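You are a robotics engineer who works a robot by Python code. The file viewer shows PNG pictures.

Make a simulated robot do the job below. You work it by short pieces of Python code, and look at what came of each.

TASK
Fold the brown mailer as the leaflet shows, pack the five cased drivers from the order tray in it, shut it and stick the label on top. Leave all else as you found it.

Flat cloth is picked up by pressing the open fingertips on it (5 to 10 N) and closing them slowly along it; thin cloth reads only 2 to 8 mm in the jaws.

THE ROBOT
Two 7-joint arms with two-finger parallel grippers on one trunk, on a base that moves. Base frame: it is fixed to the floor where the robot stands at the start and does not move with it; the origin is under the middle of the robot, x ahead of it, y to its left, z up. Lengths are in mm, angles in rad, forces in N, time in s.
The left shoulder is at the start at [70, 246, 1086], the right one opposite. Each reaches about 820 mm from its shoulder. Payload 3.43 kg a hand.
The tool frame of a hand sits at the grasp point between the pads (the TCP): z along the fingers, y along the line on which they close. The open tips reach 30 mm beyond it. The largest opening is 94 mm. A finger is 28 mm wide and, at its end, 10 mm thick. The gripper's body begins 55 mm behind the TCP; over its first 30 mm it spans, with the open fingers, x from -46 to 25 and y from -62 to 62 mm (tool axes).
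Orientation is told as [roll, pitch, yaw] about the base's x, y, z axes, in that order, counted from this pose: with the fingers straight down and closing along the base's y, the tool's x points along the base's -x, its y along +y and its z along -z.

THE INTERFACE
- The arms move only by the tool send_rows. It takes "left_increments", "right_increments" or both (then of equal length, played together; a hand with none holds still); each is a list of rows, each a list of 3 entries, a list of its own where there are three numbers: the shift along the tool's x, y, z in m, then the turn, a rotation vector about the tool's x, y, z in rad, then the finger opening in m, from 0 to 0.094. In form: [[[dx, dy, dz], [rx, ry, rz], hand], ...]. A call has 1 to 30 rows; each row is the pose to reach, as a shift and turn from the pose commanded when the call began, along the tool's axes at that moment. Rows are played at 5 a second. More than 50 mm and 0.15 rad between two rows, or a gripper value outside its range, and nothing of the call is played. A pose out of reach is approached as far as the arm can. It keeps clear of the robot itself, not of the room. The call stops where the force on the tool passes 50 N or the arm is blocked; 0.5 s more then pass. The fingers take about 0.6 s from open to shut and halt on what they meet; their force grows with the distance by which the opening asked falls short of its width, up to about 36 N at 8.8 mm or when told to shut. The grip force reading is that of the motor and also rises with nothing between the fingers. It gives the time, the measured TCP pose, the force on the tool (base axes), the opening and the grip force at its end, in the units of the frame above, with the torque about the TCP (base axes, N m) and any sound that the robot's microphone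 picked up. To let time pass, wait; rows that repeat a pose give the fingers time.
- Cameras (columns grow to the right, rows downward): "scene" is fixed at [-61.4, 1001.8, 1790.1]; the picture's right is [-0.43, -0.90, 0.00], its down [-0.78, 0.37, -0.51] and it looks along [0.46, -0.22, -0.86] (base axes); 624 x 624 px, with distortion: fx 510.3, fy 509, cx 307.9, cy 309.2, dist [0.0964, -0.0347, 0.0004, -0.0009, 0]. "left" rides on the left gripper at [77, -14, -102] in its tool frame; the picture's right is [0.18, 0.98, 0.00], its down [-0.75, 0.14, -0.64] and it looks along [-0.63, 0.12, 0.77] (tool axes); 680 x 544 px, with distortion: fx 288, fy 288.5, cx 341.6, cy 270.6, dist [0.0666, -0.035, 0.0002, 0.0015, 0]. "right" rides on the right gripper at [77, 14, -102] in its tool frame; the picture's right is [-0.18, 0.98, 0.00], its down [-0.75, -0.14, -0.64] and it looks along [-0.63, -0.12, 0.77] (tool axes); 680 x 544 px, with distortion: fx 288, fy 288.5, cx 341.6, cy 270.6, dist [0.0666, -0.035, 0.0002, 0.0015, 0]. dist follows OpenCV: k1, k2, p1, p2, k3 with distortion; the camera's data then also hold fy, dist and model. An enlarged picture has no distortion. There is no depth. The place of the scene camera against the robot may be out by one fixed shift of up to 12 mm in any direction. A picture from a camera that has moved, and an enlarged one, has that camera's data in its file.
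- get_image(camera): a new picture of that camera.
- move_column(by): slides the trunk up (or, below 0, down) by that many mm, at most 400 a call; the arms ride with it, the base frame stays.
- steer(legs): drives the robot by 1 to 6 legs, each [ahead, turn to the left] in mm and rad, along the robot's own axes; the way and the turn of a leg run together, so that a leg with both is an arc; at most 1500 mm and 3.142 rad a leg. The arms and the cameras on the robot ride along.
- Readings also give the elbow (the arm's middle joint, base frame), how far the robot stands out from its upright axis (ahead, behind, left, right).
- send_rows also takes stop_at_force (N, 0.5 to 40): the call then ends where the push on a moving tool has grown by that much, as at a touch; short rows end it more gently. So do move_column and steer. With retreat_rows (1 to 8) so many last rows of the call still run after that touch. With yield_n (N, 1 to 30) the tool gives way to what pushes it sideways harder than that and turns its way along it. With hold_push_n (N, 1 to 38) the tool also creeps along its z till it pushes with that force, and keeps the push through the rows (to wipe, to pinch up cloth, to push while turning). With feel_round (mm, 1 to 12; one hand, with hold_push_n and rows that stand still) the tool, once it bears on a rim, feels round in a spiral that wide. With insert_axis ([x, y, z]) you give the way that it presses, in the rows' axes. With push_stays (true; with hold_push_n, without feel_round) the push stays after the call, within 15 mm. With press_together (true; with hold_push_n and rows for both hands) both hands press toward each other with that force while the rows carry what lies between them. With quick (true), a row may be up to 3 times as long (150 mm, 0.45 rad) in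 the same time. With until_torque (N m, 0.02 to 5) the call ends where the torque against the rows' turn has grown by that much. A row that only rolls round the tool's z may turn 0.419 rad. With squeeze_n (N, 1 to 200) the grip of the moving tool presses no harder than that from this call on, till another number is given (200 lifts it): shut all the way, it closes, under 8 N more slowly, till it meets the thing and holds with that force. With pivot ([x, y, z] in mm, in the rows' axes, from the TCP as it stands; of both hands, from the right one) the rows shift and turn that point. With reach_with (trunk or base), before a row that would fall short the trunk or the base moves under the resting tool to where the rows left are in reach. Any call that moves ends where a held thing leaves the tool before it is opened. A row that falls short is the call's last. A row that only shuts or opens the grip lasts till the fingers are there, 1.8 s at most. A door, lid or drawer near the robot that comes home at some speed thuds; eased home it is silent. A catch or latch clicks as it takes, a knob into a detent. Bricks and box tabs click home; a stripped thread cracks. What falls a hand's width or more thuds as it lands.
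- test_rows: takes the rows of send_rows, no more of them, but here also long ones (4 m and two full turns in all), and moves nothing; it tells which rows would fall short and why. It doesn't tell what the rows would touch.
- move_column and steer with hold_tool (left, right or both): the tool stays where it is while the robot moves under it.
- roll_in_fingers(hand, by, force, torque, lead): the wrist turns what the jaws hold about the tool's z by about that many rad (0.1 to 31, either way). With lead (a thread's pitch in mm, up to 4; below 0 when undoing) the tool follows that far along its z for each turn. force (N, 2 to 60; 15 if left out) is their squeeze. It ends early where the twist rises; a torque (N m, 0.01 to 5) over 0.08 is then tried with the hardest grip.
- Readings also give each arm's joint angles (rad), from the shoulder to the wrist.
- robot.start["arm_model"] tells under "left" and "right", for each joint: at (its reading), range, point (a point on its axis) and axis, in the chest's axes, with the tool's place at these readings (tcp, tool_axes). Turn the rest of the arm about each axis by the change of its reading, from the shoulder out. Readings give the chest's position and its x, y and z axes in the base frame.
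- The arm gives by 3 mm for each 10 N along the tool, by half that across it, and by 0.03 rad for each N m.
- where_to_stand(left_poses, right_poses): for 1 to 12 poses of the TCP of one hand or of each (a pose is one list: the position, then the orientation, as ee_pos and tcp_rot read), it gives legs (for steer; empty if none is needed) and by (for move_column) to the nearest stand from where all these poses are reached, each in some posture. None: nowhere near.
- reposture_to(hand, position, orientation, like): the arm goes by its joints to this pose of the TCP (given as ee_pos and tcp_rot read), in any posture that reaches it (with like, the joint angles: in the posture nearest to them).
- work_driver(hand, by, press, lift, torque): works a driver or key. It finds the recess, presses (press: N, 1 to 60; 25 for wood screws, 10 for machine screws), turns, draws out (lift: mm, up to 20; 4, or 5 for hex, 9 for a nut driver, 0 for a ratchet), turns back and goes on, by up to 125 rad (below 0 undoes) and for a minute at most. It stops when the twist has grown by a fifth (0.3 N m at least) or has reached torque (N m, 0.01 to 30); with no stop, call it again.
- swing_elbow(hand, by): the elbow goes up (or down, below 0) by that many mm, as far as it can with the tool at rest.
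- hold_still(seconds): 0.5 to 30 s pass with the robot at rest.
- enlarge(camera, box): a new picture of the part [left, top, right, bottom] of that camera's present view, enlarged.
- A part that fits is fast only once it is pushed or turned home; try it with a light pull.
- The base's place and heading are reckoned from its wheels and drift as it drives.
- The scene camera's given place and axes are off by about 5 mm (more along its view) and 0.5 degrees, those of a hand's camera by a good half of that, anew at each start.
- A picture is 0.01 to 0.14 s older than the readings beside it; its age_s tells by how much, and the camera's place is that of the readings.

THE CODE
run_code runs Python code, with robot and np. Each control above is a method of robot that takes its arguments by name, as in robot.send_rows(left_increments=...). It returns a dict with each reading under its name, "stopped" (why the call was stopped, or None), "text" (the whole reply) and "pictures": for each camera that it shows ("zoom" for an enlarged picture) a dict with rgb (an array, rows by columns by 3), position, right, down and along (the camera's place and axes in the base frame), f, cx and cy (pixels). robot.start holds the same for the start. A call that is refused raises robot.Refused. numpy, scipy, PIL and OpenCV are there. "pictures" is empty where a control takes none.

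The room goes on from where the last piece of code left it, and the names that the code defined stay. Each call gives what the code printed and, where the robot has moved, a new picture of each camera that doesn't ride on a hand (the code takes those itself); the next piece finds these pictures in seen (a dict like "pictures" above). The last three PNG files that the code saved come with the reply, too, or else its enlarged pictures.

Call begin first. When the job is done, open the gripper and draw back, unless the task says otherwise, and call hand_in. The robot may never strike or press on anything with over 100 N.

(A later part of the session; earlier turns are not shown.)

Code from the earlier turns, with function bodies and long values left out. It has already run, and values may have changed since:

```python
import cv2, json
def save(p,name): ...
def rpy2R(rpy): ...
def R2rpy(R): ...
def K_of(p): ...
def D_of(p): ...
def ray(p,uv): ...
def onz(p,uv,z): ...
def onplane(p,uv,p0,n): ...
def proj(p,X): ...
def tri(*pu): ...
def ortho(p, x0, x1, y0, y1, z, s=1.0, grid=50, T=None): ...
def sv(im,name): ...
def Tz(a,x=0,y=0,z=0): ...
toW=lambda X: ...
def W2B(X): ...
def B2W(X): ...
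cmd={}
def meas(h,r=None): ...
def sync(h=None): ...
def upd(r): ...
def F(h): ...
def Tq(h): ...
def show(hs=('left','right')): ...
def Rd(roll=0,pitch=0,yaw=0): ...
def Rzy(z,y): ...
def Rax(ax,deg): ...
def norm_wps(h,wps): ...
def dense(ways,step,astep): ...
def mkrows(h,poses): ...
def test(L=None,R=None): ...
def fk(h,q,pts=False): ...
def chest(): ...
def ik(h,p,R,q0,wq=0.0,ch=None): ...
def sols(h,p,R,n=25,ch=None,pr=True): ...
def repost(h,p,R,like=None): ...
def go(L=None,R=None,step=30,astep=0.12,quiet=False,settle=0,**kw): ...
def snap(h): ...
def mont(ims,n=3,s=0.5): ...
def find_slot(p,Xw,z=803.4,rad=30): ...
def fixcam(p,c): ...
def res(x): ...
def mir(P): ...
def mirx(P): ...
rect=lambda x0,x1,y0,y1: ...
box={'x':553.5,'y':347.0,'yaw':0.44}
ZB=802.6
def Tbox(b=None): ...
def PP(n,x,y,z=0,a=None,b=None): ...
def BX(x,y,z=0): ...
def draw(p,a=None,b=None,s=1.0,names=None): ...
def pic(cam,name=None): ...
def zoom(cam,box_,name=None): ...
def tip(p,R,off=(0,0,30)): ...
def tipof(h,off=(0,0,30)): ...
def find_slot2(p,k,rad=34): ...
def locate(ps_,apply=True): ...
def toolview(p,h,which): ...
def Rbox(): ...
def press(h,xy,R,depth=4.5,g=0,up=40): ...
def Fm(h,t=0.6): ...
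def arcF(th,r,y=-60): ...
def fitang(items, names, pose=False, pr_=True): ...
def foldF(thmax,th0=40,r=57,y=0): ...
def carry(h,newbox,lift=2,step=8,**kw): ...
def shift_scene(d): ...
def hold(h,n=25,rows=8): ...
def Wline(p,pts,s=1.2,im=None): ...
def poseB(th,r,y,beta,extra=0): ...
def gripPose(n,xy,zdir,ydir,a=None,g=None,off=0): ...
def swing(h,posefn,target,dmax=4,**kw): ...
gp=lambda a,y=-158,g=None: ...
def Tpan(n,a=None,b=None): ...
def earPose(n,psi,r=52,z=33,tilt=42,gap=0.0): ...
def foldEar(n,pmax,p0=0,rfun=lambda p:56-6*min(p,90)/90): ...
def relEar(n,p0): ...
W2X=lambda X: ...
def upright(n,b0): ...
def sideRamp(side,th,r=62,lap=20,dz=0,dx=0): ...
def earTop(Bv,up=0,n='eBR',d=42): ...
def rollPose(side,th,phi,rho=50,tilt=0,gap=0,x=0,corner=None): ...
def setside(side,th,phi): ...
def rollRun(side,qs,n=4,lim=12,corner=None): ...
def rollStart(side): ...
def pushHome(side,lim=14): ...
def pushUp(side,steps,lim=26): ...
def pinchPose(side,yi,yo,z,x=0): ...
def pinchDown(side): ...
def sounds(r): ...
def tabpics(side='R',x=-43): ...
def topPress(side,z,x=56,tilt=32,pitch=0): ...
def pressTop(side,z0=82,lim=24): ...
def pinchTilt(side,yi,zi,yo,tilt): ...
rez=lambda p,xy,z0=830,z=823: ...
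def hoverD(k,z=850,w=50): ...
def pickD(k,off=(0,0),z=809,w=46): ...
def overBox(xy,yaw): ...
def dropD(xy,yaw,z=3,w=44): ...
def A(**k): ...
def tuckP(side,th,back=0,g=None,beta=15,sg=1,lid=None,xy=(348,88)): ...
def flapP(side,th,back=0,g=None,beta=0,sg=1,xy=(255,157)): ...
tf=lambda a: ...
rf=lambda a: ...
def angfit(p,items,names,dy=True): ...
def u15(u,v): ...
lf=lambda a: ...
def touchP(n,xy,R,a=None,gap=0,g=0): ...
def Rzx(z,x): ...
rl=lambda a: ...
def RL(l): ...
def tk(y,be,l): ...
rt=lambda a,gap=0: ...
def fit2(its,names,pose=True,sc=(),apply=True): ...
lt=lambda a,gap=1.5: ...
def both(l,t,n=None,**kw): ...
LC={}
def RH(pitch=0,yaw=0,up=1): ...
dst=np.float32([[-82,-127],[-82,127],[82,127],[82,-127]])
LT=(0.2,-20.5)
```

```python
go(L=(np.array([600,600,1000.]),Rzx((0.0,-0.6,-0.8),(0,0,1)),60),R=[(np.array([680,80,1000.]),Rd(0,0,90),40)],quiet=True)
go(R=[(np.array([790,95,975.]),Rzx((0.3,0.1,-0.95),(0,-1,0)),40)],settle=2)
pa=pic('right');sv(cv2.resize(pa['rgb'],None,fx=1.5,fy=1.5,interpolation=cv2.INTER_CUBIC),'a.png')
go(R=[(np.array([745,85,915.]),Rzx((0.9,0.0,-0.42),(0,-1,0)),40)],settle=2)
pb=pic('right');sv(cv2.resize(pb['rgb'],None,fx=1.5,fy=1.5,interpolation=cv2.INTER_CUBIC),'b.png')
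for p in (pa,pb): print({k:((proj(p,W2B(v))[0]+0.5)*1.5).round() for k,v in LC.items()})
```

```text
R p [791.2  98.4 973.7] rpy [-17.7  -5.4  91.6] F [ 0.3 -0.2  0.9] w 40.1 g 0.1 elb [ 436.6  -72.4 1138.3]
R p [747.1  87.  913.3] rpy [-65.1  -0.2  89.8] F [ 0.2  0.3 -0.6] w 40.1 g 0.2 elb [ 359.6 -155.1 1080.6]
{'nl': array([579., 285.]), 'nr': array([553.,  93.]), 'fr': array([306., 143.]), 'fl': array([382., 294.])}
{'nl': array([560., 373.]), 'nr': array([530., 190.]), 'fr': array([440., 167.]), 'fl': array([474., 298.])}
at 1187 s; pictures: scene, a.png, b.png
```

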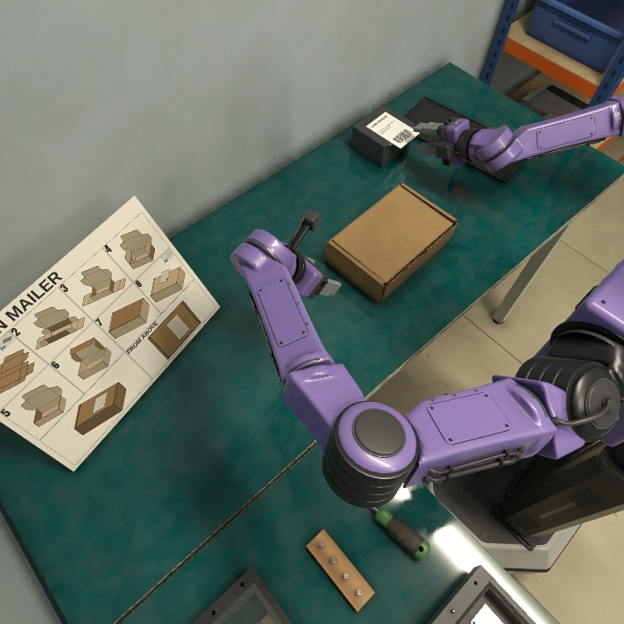

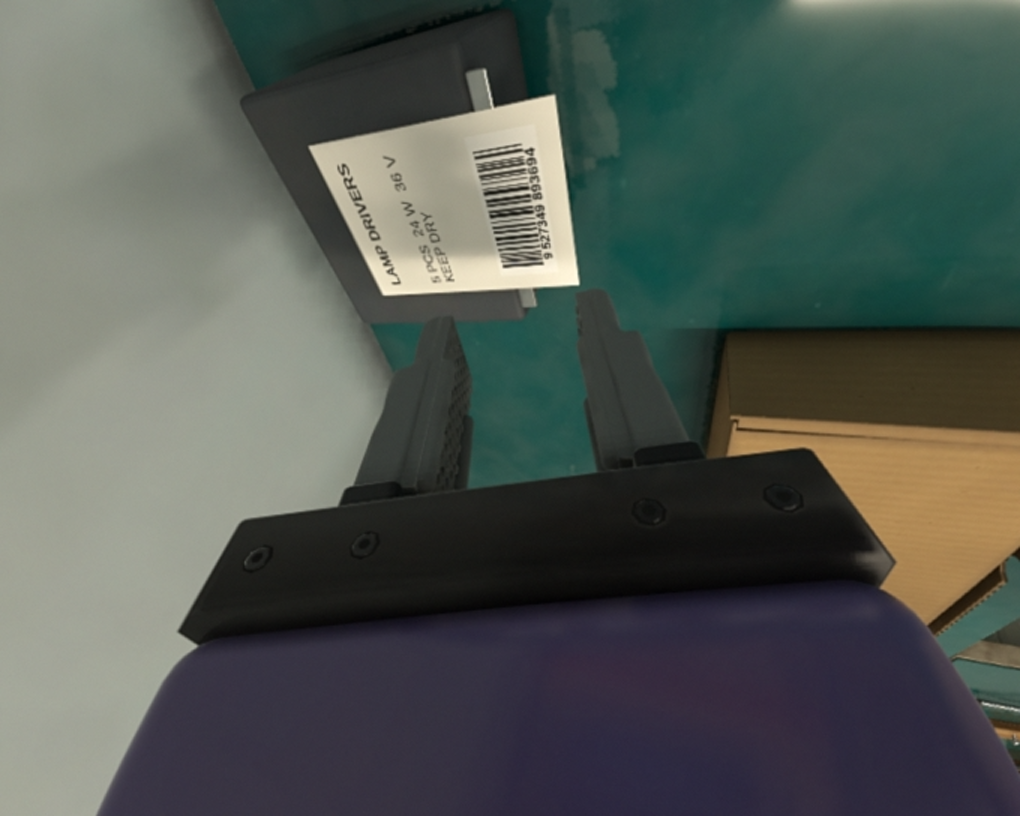

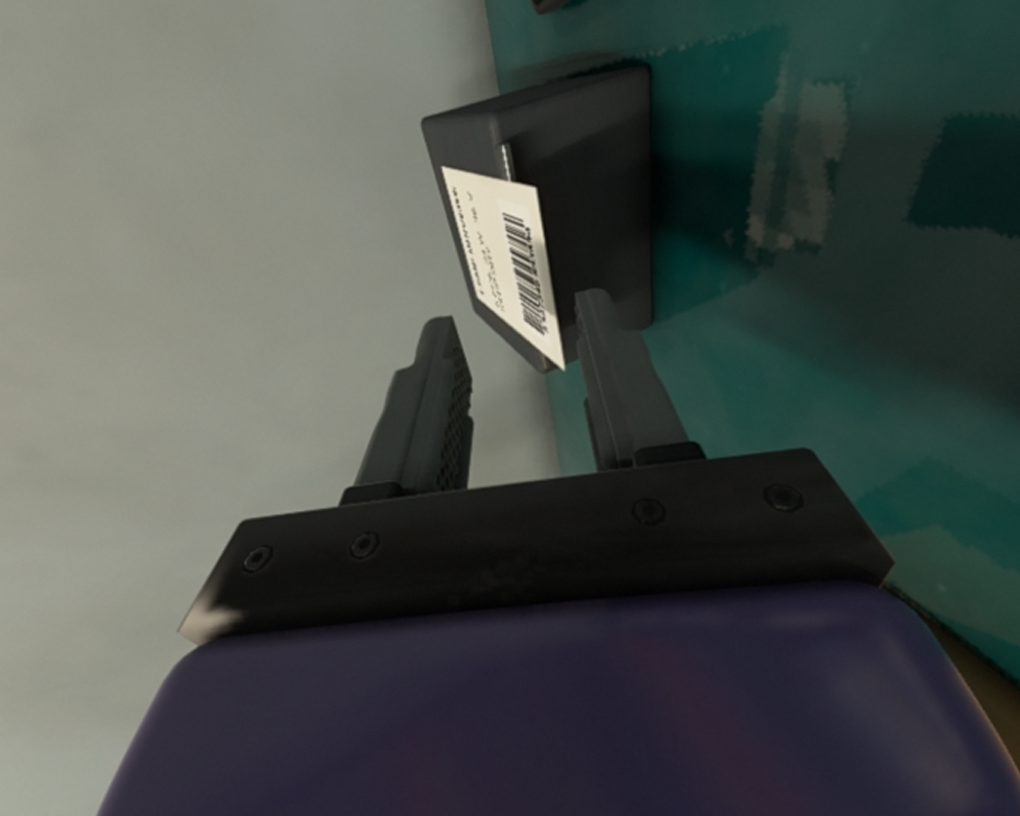

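```python
C={'nl':[(pa,u15(579,285)),(pb,u15(565,370))],'nr':[(pa,u15(555,94)),(pb,u15(536,186))],'fr':[(pa,u15(308,145)),(pb,u15(442,166))],'fl':[(pa,u15(382,295)),(pb,u15(477,300))],'plate':[(pa,u15(486,68)),(pb,u15(509,143))]}
for k,v in C.items():
    X,e=tri(*v);LC[k]=B2W(X);print(k,LC[k],e)
ne=(LC['nl']+LC['nr'])/2;fe=(LC['fl']+LC['fr'])/2;yawL=np.degrees(np.arctan2(*(fe-ne)[1::-1]));print(ne,fe,yawL)
R=RH(0,yawL,-1);u=R[:,2]
go(R=[(tip(ne-u*22+np.array([0,0,6]),RH(10,yawL,-1)),RH(10,yawL,-1),24),(tip(ne-u*12,R),R,24)],step=10,settle=3)
pc=pic('right');sv(cv2.resize(pc['rgb'],None,fx=1.5,fy=1.5,interpolation=cv2.INTER_CUBIC),'a.png')
z=zoom('right',[270,80,430,280],'b.png')
print({k:(proj(z,W2B(v))[0]).round() for k,v in LC.items()}, tipof('right'))
```

```text
nl [794.8 124.3 875.4] [0.7, 0.7]
nr [797.4  47.9 875.2] [0.7, 0.7]
fr [912.1  51.9 875. ] [0.5, 0.5]
fl [908.8 128.6 876.3] [0.3, 0.3]
plate [822.8  37.4 871.6] [0.7, 0.7]
[796.1  86.1 875.3] [910.5  90.2 875.6] 2.065713362572678
R p [757.   86.5 874.5] rpy [-90.2   0.2  92.2] F [-0.3  0.8 -0.4] w 24.0 g 0.0 elb [ 468.7   82.3 1196.2]
{'nl': array([348., 503.]), 'nr': array([275., 152.]), 'fr': array([292.,  35.]), 'fl': array([335., 294.]), 'plate': array([286.,  44.])} [787.   87.7 874.6]
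at 1190 s; pictures: scene, a.png, b.png
```

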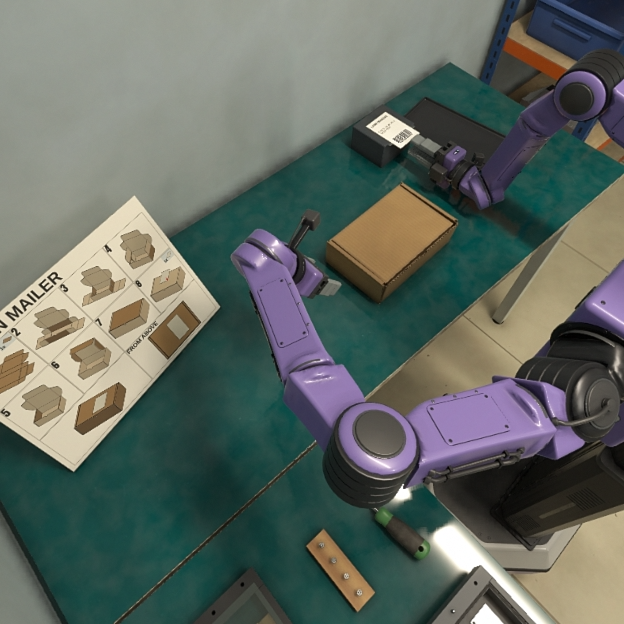

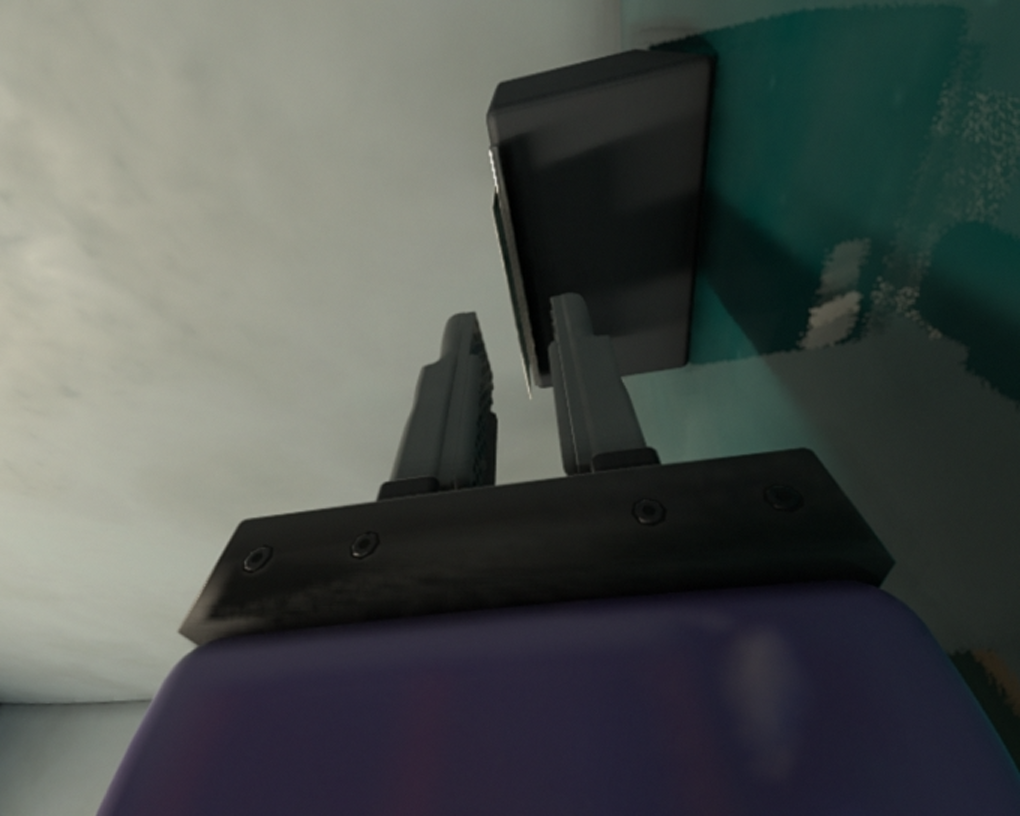

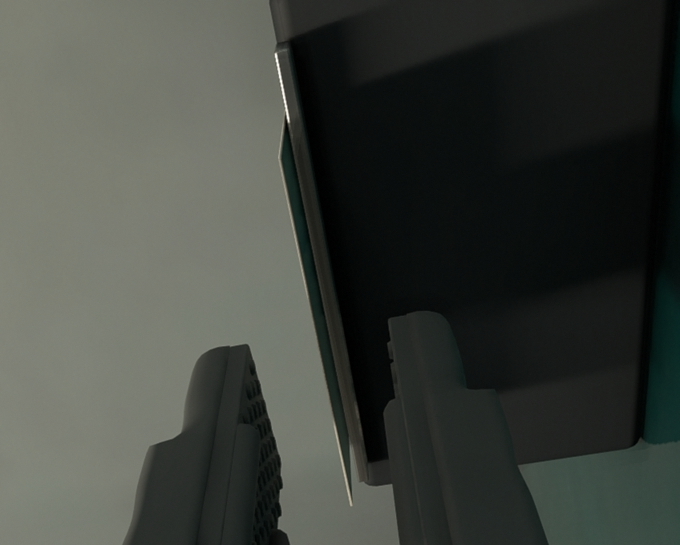

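```python
ne[2]=874.9
err=tipof('right')-(ne-u*12);print(err)
go(R=(tip(ne+u*16-err*np.array([0.6,0.6,0]),R),R,20),step=4,settle=2,stop_at_force=3)
print(tipof('right')-ne)
go(R=(None,None,0),settle=5,squeeze_n=200)
print(tipof('right')-ne,Fm('right',0.8))
z=zoom('right',[270,80,430,280],'b.png')
z3=zoom('scene',[350,95,450,185]);sv(z3['rgb'],'a.png')
```

```text
[ 2.8  2.  -0.3]
R p [783.1  86.1 872. ] rpy [-90.1   0.2  92.3] F [ 0.2 -0.2  0.5] w 19.9 g 0.0 elb [ 471.4   99.4 1181.4]
[17.   1.2 -2.9]
R p [783.9  88.1 875.3] rpy [-90.2   0.1  92.1] F [-0.1 -1.2  4.6] w 0.0 g 33.8 elb [ 470.7  101.6 1185.1]
[17.7  3.1  0.5] [-0.6 -0.4  3.1]
at 1195 s; pictures: scene, b.png, a.png
```

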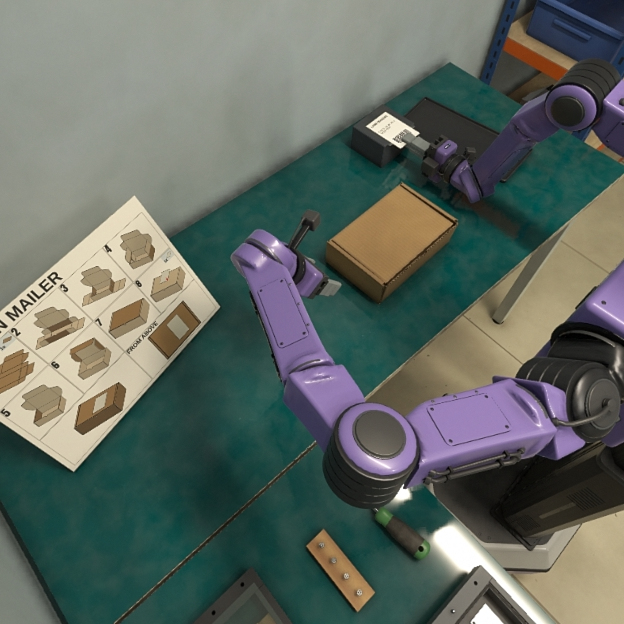

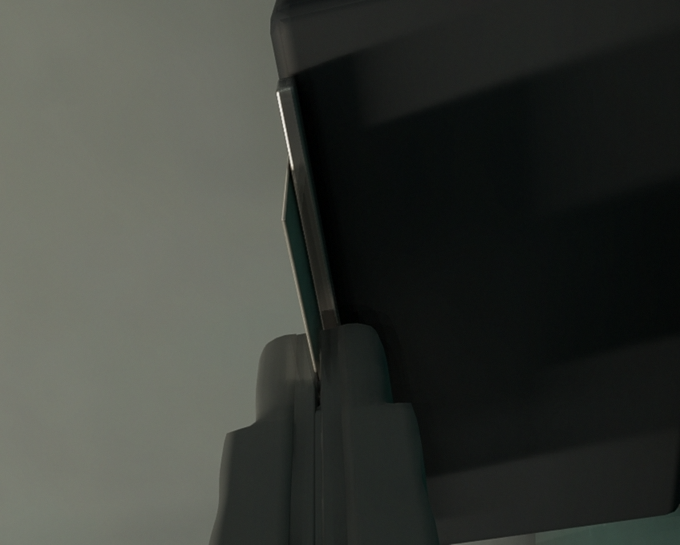

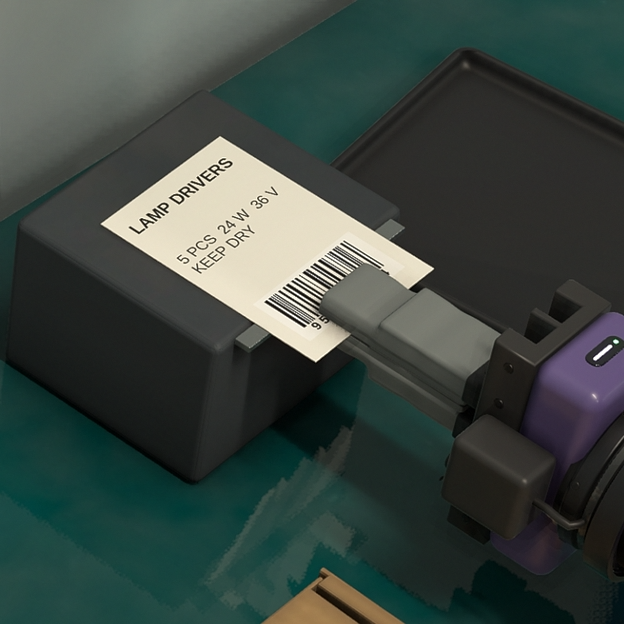

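```python
p,R=cmd['right']
for d in ([-2,0,3],[-6,0,6],[-14,0,12],[-30,0,25]):
    r=go(R=(p+np.array(d),R),step=2,settle=1,stop_at_force=10)
    if r['stopped']: break
z=zoom('right',[240,0,440,260],'b.png')
z3=zoom('scene',[350,95,450,185]);sv(z3['rgb'],'a.png')
```

```text
R p [781.5  86.  876.8] rpy [-90.1   0.2  92.2] F [-0.2  0.5 -0.1] w 0.0 g 33.4 elb [ 471.3   98.7 1188. ]
R p [777.7  86.6 879.7] rpy [-90.1   0.2  92.2] F [ 0.9 -0.2 -0.9] w 0.0 g 33.6 elb [ 466.1   98.7 1192.3]
R p [769.8  86.2 884.3] rpy [-90.1   0.2  92.2] F [-0.7 -0.5  0.2] w 0.0 g 33.1 elb [ 467.2   99.2 1200.1]
R p [753.2  85.9 898.4] rpy [-90.1   0.2  92.2] F [-0.5  0.2 -0.2] w 0.0 g 33.2 elb [ 461.8   98.  1217. ]
at 1201 s; pictures: scene, b.png, a.png
```

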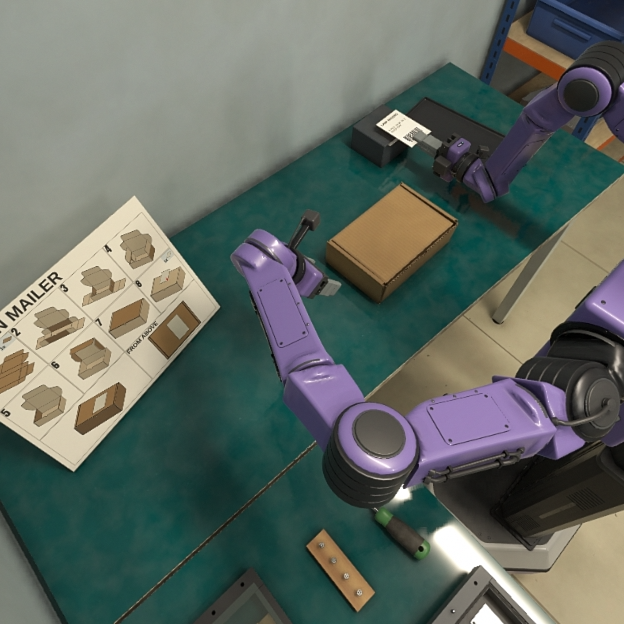

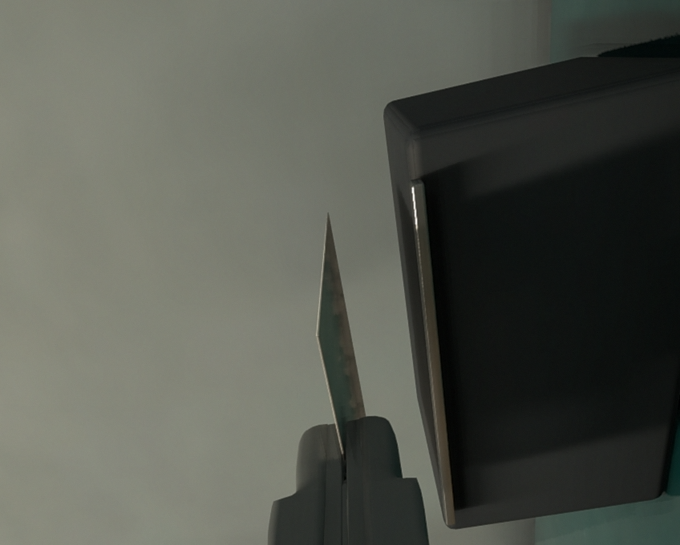

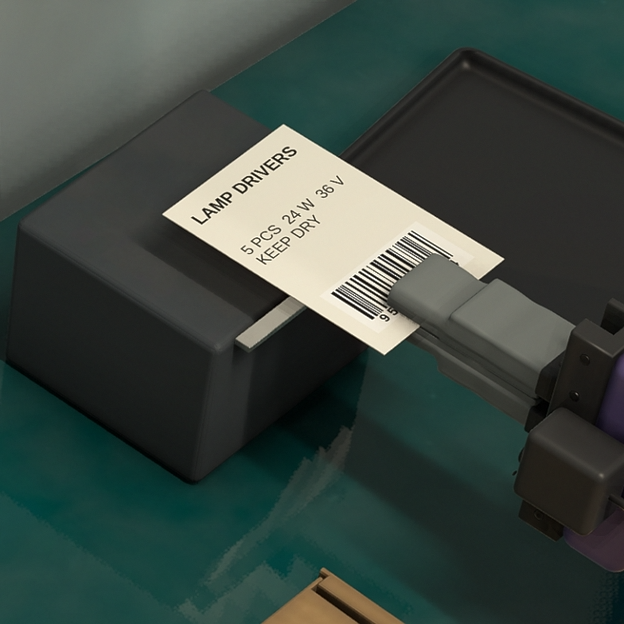

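```python
Rp=RH(0,2.1,-1);tp=ne+np.array([17.7,3.1,0.0])
LH={k:Rp.T@(np.array([*LC[k][:2],874.9])-tp) for k in('nl','nr','fr','fl')}   # corners from the tip, tool axes
print(LH)
def labelP(h,al=11,dx=0,dy=0,dyaw=0):
    # far edge h mm over the lid, at its final place
    R=RH(al,box['yaw']+dyaw,-1);fe=(LH['fl']+LH['fr'])/2
    P=BX(LT[0]+57+dx,LT[1]+dy,0);P[2]=zlid+h
    return (tip(P-R@fe,R),R)
zlid=ZB+76.5
w=[(tip([720,100,935],RH(0,2,-1)),RH(0,2,-1)),(tip([620,230,950],RH(6,1,-1)),RH(6,1,-1)),labelP(20)]
wl=[(np.array([640,520,1020.]),Rd(0,0,-90),94),(np.array([650,385,1000.]),Rd(0,0,-90),94)]
r=test(R=w);r2=test(L=wl)
if 'every row' in r['text'] and 'every row' in r2['text']:
    go(R=w,step=20,settle=2);go(L=wl,settle=2)
pl=pic('left');sv(cv2.resize(pl['rgb'],None,fx=1.5,fy=1.5,interpolation=cv2.INTER_CUBIC),'a.png')
pr=pic('right');sv(draw(pr,s=1.5),'b.png')
```

```text
{'nl': array([-35.7,   0. , -17.7]), 'nr': array([ 40.6,   0. , -17.9]), 'fr': array([40.9,  0. , 96.9]), 'fl': array([-35.9,   0. ,  96.3])}
every row is in reach
left hand would fall short: row 1, 2 (row 1: joint 7 at its end (1 is at the shoulder); short by 55.0 mm and 1.902 rad; another posture of the arm reaches the last pose; with reach_with the robot looks for a place from which the rows are in reach)
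at 1201 s; pictures: scene, a.png, b.png
```

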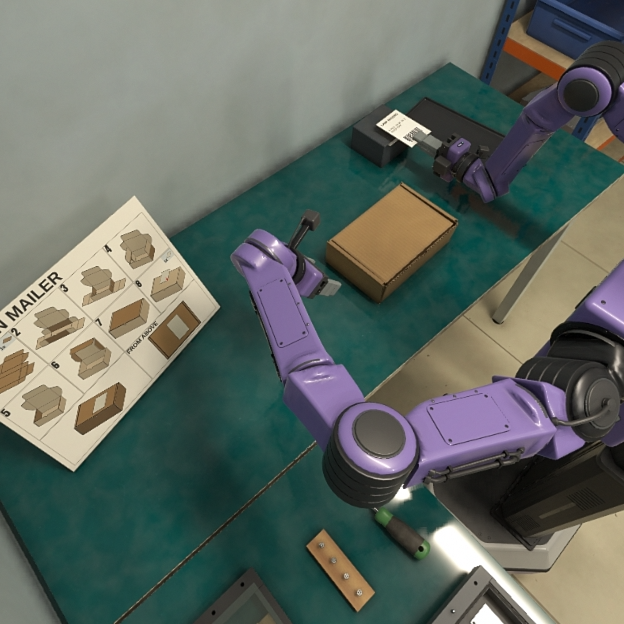

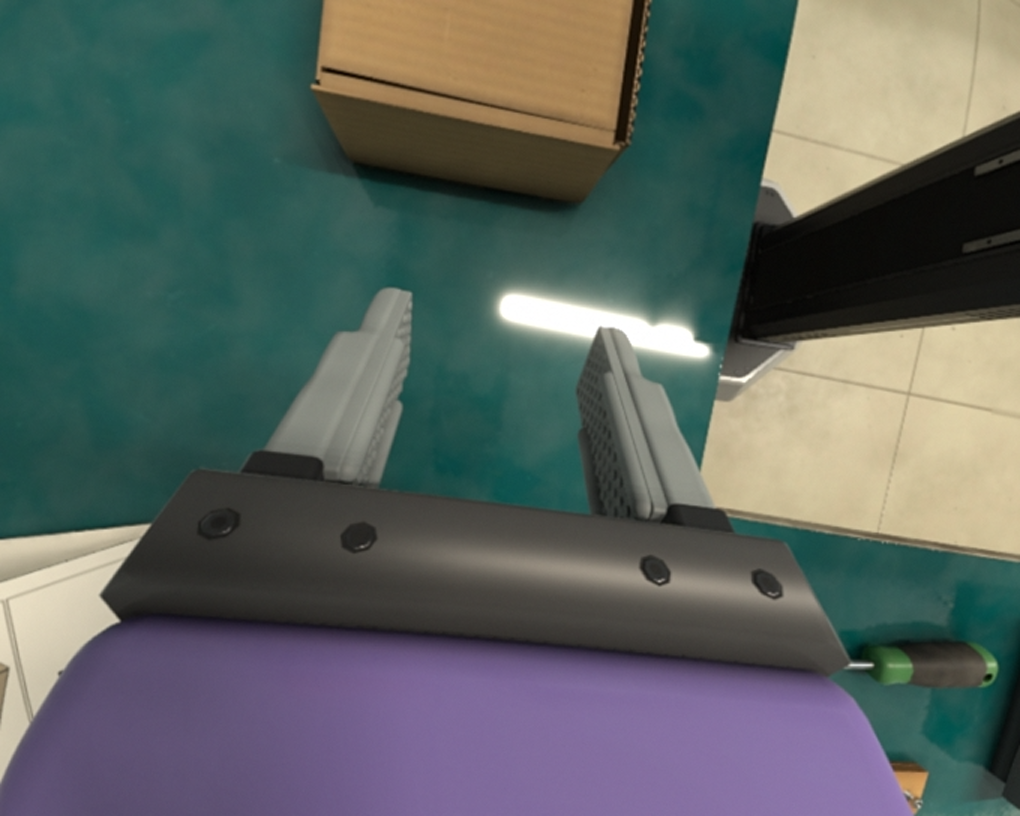

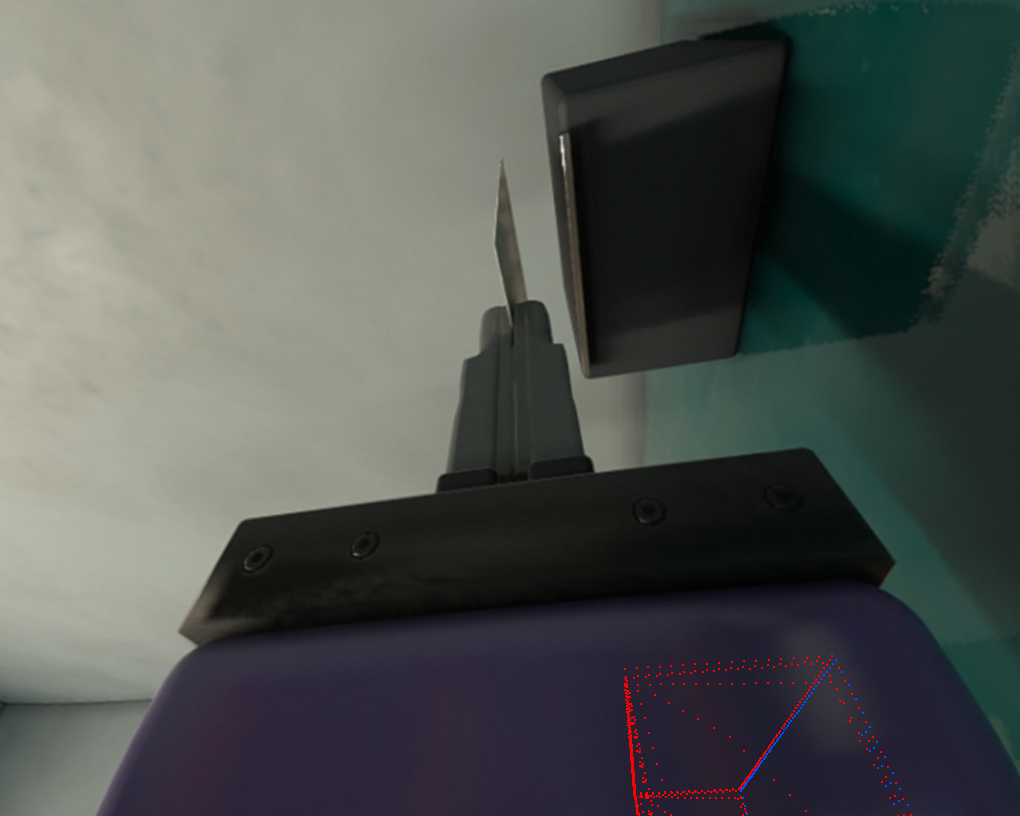

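```python
wl=[(np.array([640,500,1030.]),Rd(0,0,90),94),(np.array([650,285,1000.]),Rd(0,0,90),94)]
r2=test(L=wl+[(tip([690,308,885],Rd(0,0,90)),Rd(0,0,90),0)])
if 'every row' in r2['text']:
    go(R=w,step=20,settle=2);go(L=wl,settle=2)
pl=pic('left');sv(cv2.resize(pl['rgb'],None,fx=1.5,fy=1.5,interpolation=cv2.INTER_CUBIC),'a.png')
pr=pic('right');sv(draw(pr,s=1.5),'b.png')
```

```text
every row is in reach
R p [564.1 311.9 921.2] rpy [-79.1   0.1  90.9] F [-0.8  0.2 -0.3] w 0.0 g 33.5 elb [ 444.2  151.2 1247.3]
L p [649.9 288.1 998.4] rpy [ 0.  -0.1 90. ] F [ 0.8 -0.8  0.5] w 93.8 g 0.0 elb [ 432.9  530.3 1267.1]
at 1209 s; pictures: scene, a.png, b.png
```

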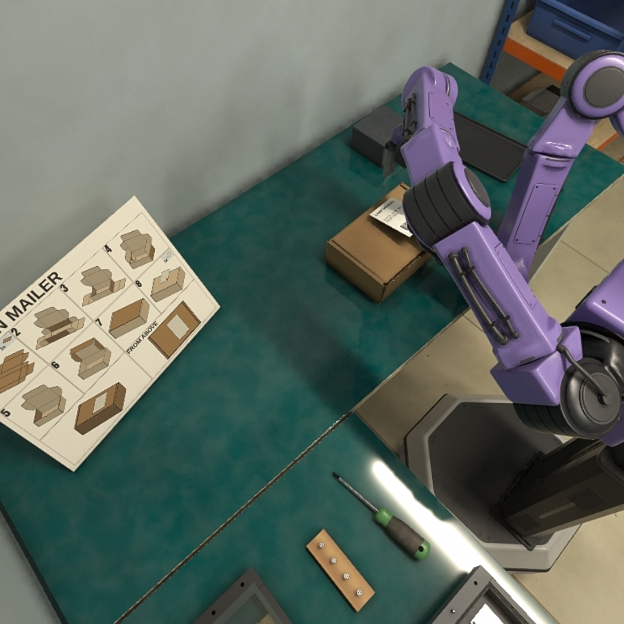

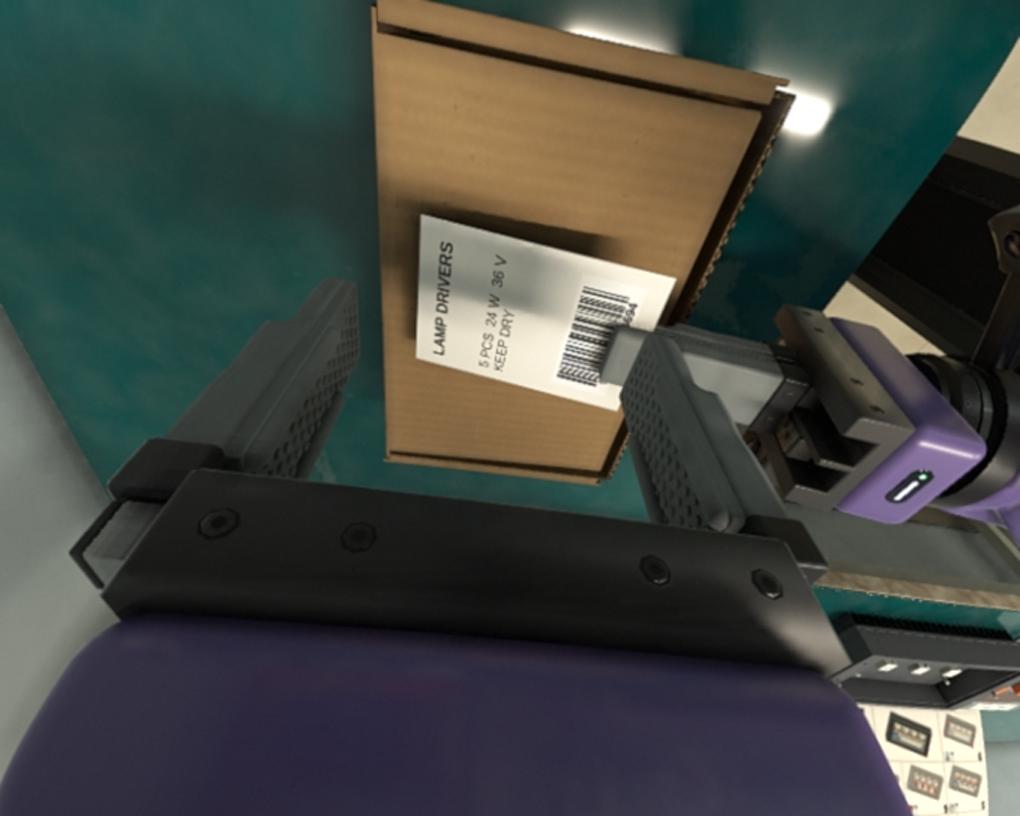

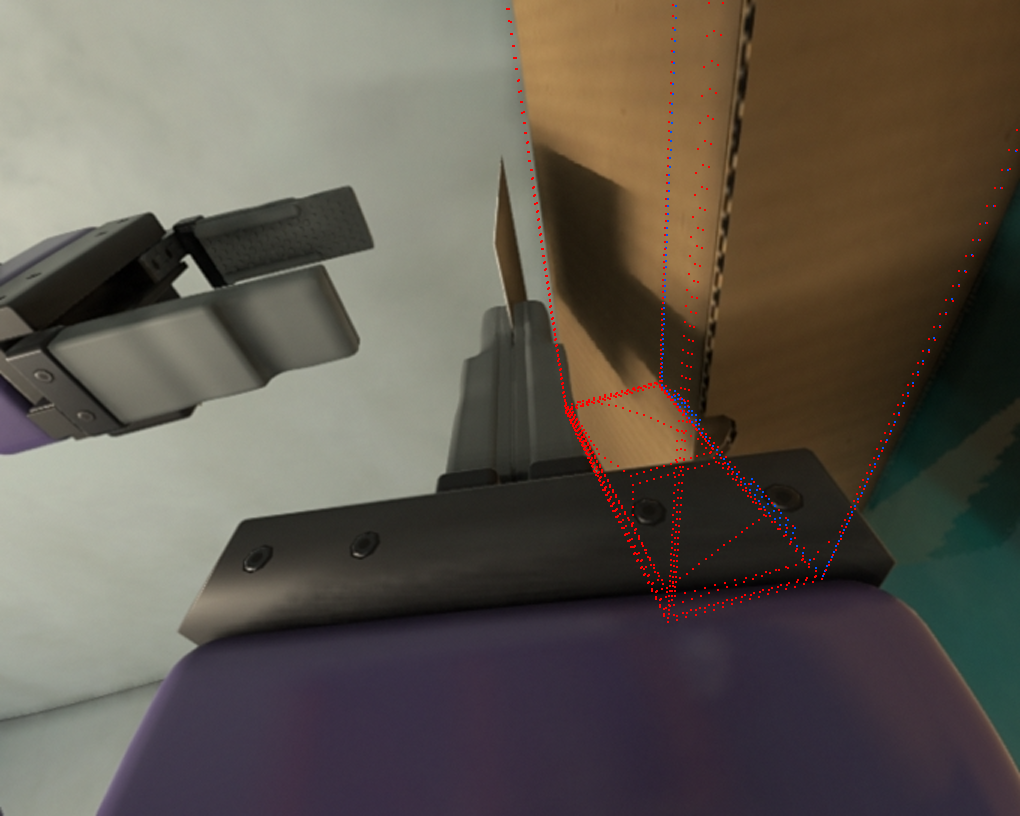

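```python
def labW():
    p,R=meas('right');t=p+R@np.array([0,0,30.]);return {k:t+R@v for k,v in LH.items()}
LWm=labW()
for k,uv in {'fr':(421,214),'fl':(416,358),'nr':(676,279),'nl':(616,409)}.items():
    X=B2W(onz(pl,u15(*uv),LWm[k][2]));print(k,X,LWm[k],(X-LWm[k]).round(1))
for k,uv in {'rearR':(371,7),'frontR':(790,81),'rearL':(384,461),'frontL':(601,484),'lidRR':(377,32),'lidFR':(762,112),'F_R':(795,96),'lidFL':(602,471)}.items():
    print(k,W2X(B2W(onz(pl,u15(*uv),879))))
```

```text
fr [689.7 273.7 897.3] [690.3 272.4 897.3] [-0.6  1.3  0. ]
fl [688.6 349.8 897.3] [688.6 349.1 897.3] [0.1 0.6 0. ]
nr [577.6 272.9 919. ] [577.6 271.  919. ] [0.1 1.9 0. ]
nl [577.6 347.5 918.9] [576.6 347.3 918.9] [1.  0.2 0. ]
rearR [  81.5 -118.3   76.4]
frontR [ -82.1 -124.9   76.4]
rearL [ 80.7 128.8  76.4]
frontL [-84.6 126.1  76.4]
lidRR [  79.5 -111.6   76.4]
lidFR [ -76.7 -113.6   76.4]
F_R [ -86.9 -120.8   76.4]
lidFL [-80.8 111.5  76.4]
at 1209 s; pictures: none, as the robot has not moved
```

```python
c=BX(-1.1,1.3);box.update(x=c[0],y=c[1],yaw=box['yaw']+0.6);zlid=878.0
def feX():
    L=labW();return W2X((L['fl']+L['fr'])/2)
def servo(h,P,R,n=3,tol=0.7,**kw):
    k='L' if h=='left' else 'R';off=np.zeros(3)
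    for i in range(n):
        go(**{k:(P+off,R)},step=3,settle=2,quiet=True,**kw);e=P-meas(h)[0];print('  err',e.round(1),F(h))
        if np.abs(e).max()<tol: break
        off+=0.6*e
P,R=labelP(6,dy=-1);servo('right',P,R);print(feX())
P,R=labelP(1.0,dy=-1);servo('right',P,R,stop_at_force=3);print(feX())
pl=pic('left');sv(cv2.resize(pl['rgb'],None,fx=1.5,fy=1.5,interpolation=cv2.INTER_CUBIC),'a.png')
z=zoom('right',[280,60,480,310],'b.png')
```

```text
err [-3.  -1.4  1.7] [-0.5  0.5  0.3]
  err [ 0.7 -0.8 -0.5] [-0.1  0.  -0.2]
  err [ 0.2 -0.8 -0.1] [-0.6  0.6  0. ]
[ 57.  -20.9  81.6]
  err [-1.9 -1.4  1.3] [-0.3  0.8  1.3]
  err [-0.7  1.2  1.3] [-0.4  0.7  0.4]
  err [ 0.1 -0.   1. ] [ 0.5 -0.6  0.6]
[ 57.1 -21.7  75.5]
at 1214 s; pictures: scene, a.png, b.png
```

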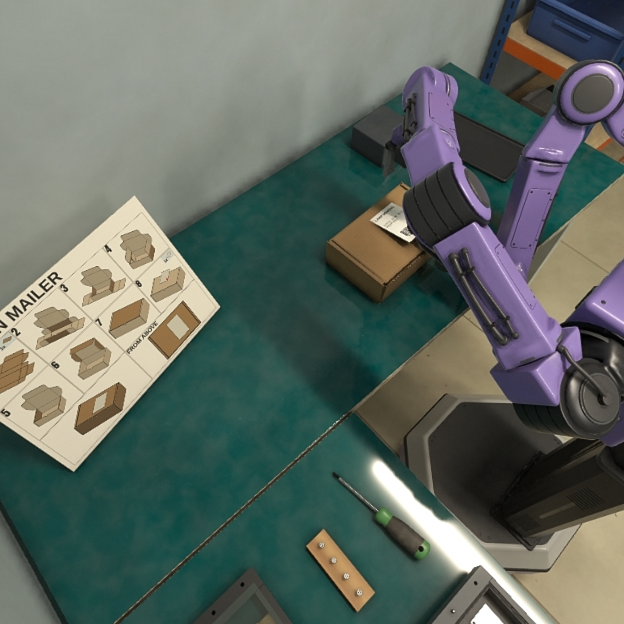

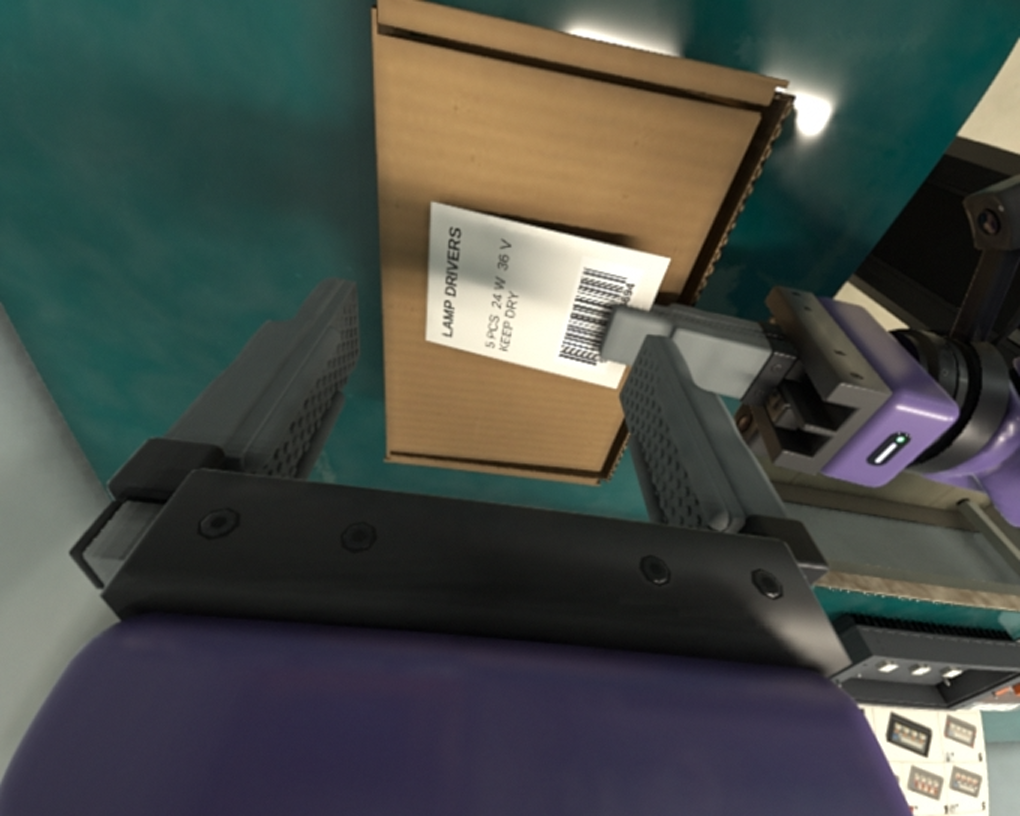

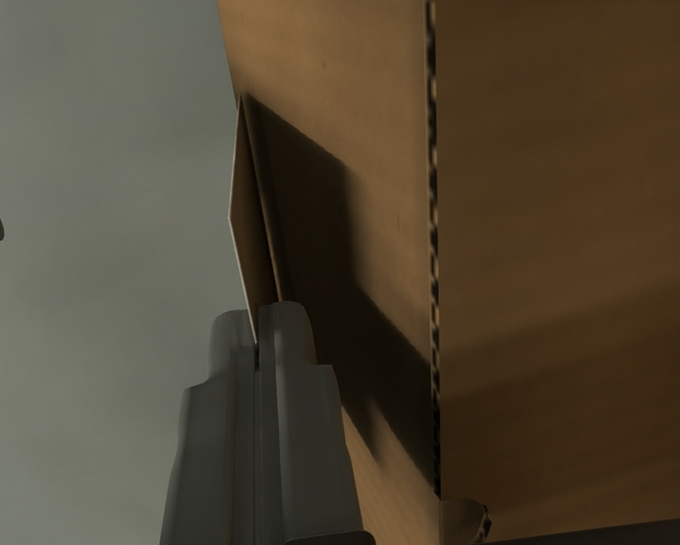

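```python
LWm=labW()
for k,uv in {'fr':(431,202),'fl':(426,340),'nr':(670,258),'nl':(616,388)}.items():
    X=B2W(onz(pl,u15(*uv),LWm[k][2]+0.7));print(k,W2X(X))
RP=Rbox()@Rd(0,0,90)
go(L=(None,None,0),settle=3,quiet=True)
go(L=(tip(BX(57.5,-20.5,110),RP),RP,0),step=15,settle=1,quiet=True)
servo('left',tip(BX(57.5,-20.5,86),RP),RP,n=2)
print(W2X(tipof('left')))
p0=cmd['left'][0]
r=go(L=(p0-np.array([0,0,11]),RP),step=0.8,stop_at_force=2.0)
print(W2X(tipof('left')),Fm('left',0.8),F('right'))
z=zoom('right',[280,60,480,310],'b.png');pl=pic('left','a.png')
```

```text
fr [ 57.  -58.   76.2]
fl [56.9 17.6 76.2]
nr [-55.  -58.1  98. ]
nl [-54.8  18.   97.9]
  err [-0.9 -0.3  1. ] [ 0.1 -0.3 -0.1]
  err [-0.6  1.7  1.6] [ 0.7 -0.1  0. ]
[ 57.9 -22.1  84.4]
STOP stopped in row 14 (left hand): the force on the tool changed by as much as was asked; the commanded pose now l
L p [689.5 310.  909.9] rpy [ 0.2 -0.2 91. ] F [-0.4  1.1  2.1] w 0.0 g 27.4 elb [ 457.4  528.4 1203.5]
[ 59.3 -21.1  77.3] [-0.9 -0.1  0.3] [-0.6 -0.6  0. ]
at 1224 s; pictures: scene, b.png, a.png
```

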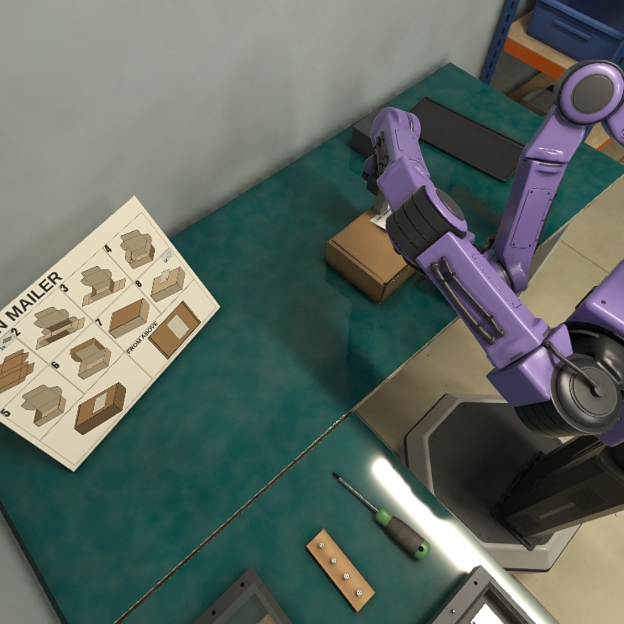

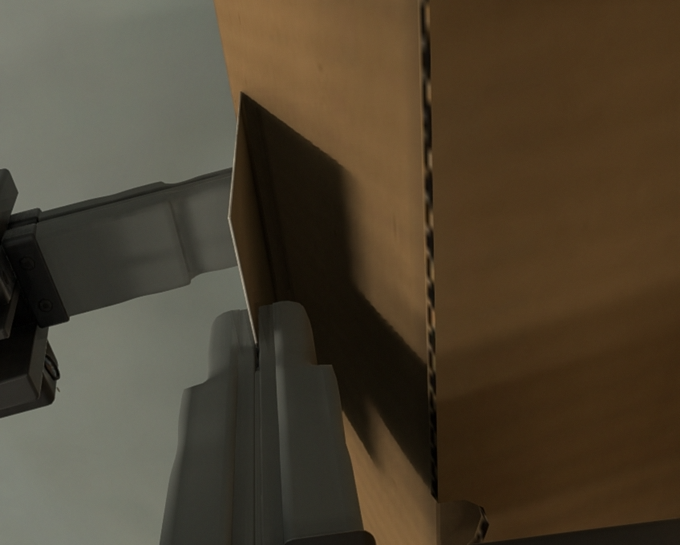

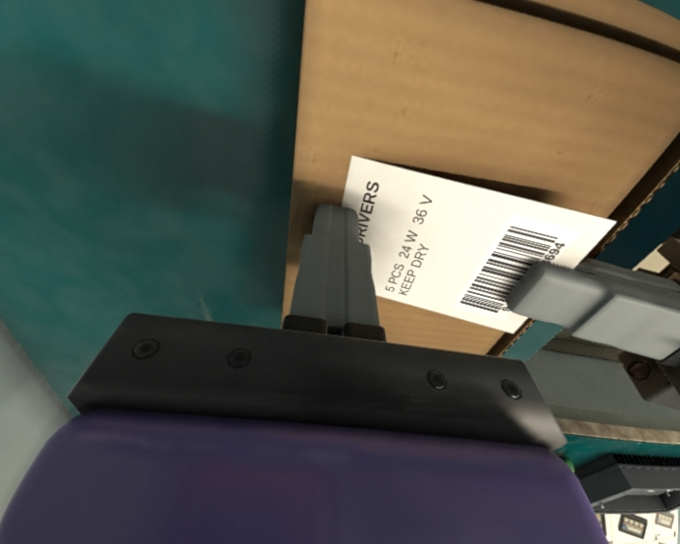

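```python
hold('left',3,rows=8);print(W2X(tipof('left')),F('right'))
go(R=(None,None,7),settle=4)
print(F('left'))
z=zoom('right',[280,60,480,310],'b.png');pl=pic('left','a.png')
```

```text
hold left [1.3 0.3 4.1] None
[ 59.1 -20.9  77. ] [-0.5  1.2 -1.1]
R p [563.4 310.5 901.7] rpy [-78.8   0.   91.2] F [ 0.5  0.4 -0.4] w 5.8 g 0.6 elb [ 453.   146.5 1223.9]
[0.6 0.  2.8]
at 1228 s; pictures: scene, b.png, a.png
```

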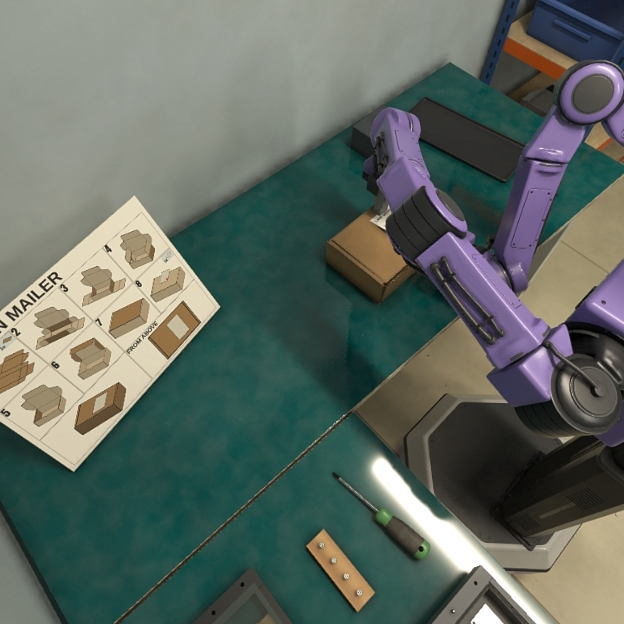

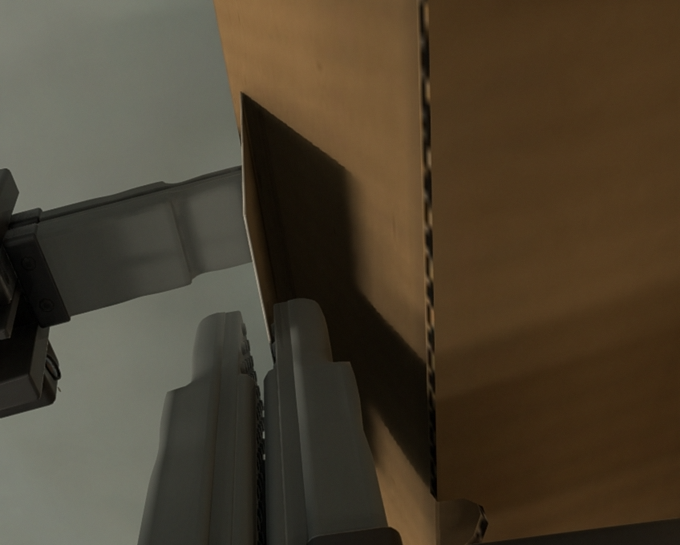

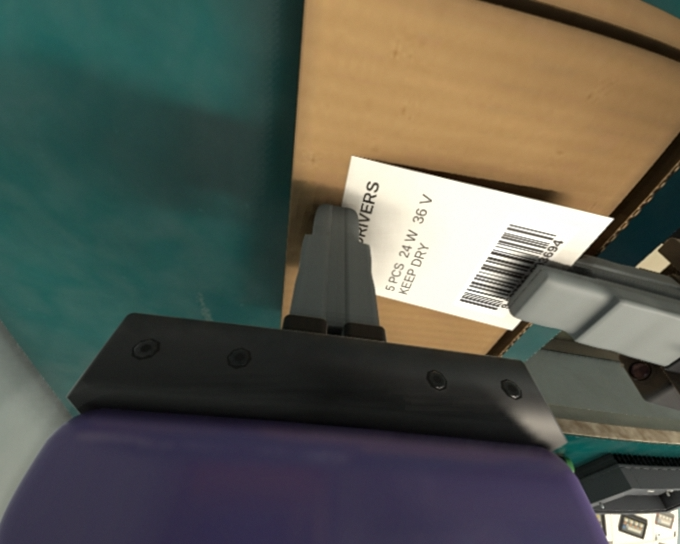

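```python
p,R=cmd['right']
go(R=(p-R[:,2]*10-np.array([0,0,1.0]),R),step=1.5,settle=1)
pl=pic('left','c.png')
go(R=(p-R[:,2]*26-np.array([0,0,3.0]),R),step=1.5,settle=3)
print(F('left'))
z=zoom('right',[280,60,480,310],'b.png');pl=pic('left','a.png')
```

```text
R p [553.8 311.6 903.9] rpy [-79.    0.1  91.2] F [-0.4 -0.2 -0.4] w 5.8 g 0.2 elb [ 449.8  148.8 1221.2]
R p [537.2 310.5 905. ] rpy [-79.    0.1  91.2] F [-0.5 -0.6  0.6] w 5.8 g 0.0 elb [ 449.7  152.6 1224.5]
[-0.2  0.8  1.6]
at 1232 s; pictures: scene, c.png, b.png, a.png
```

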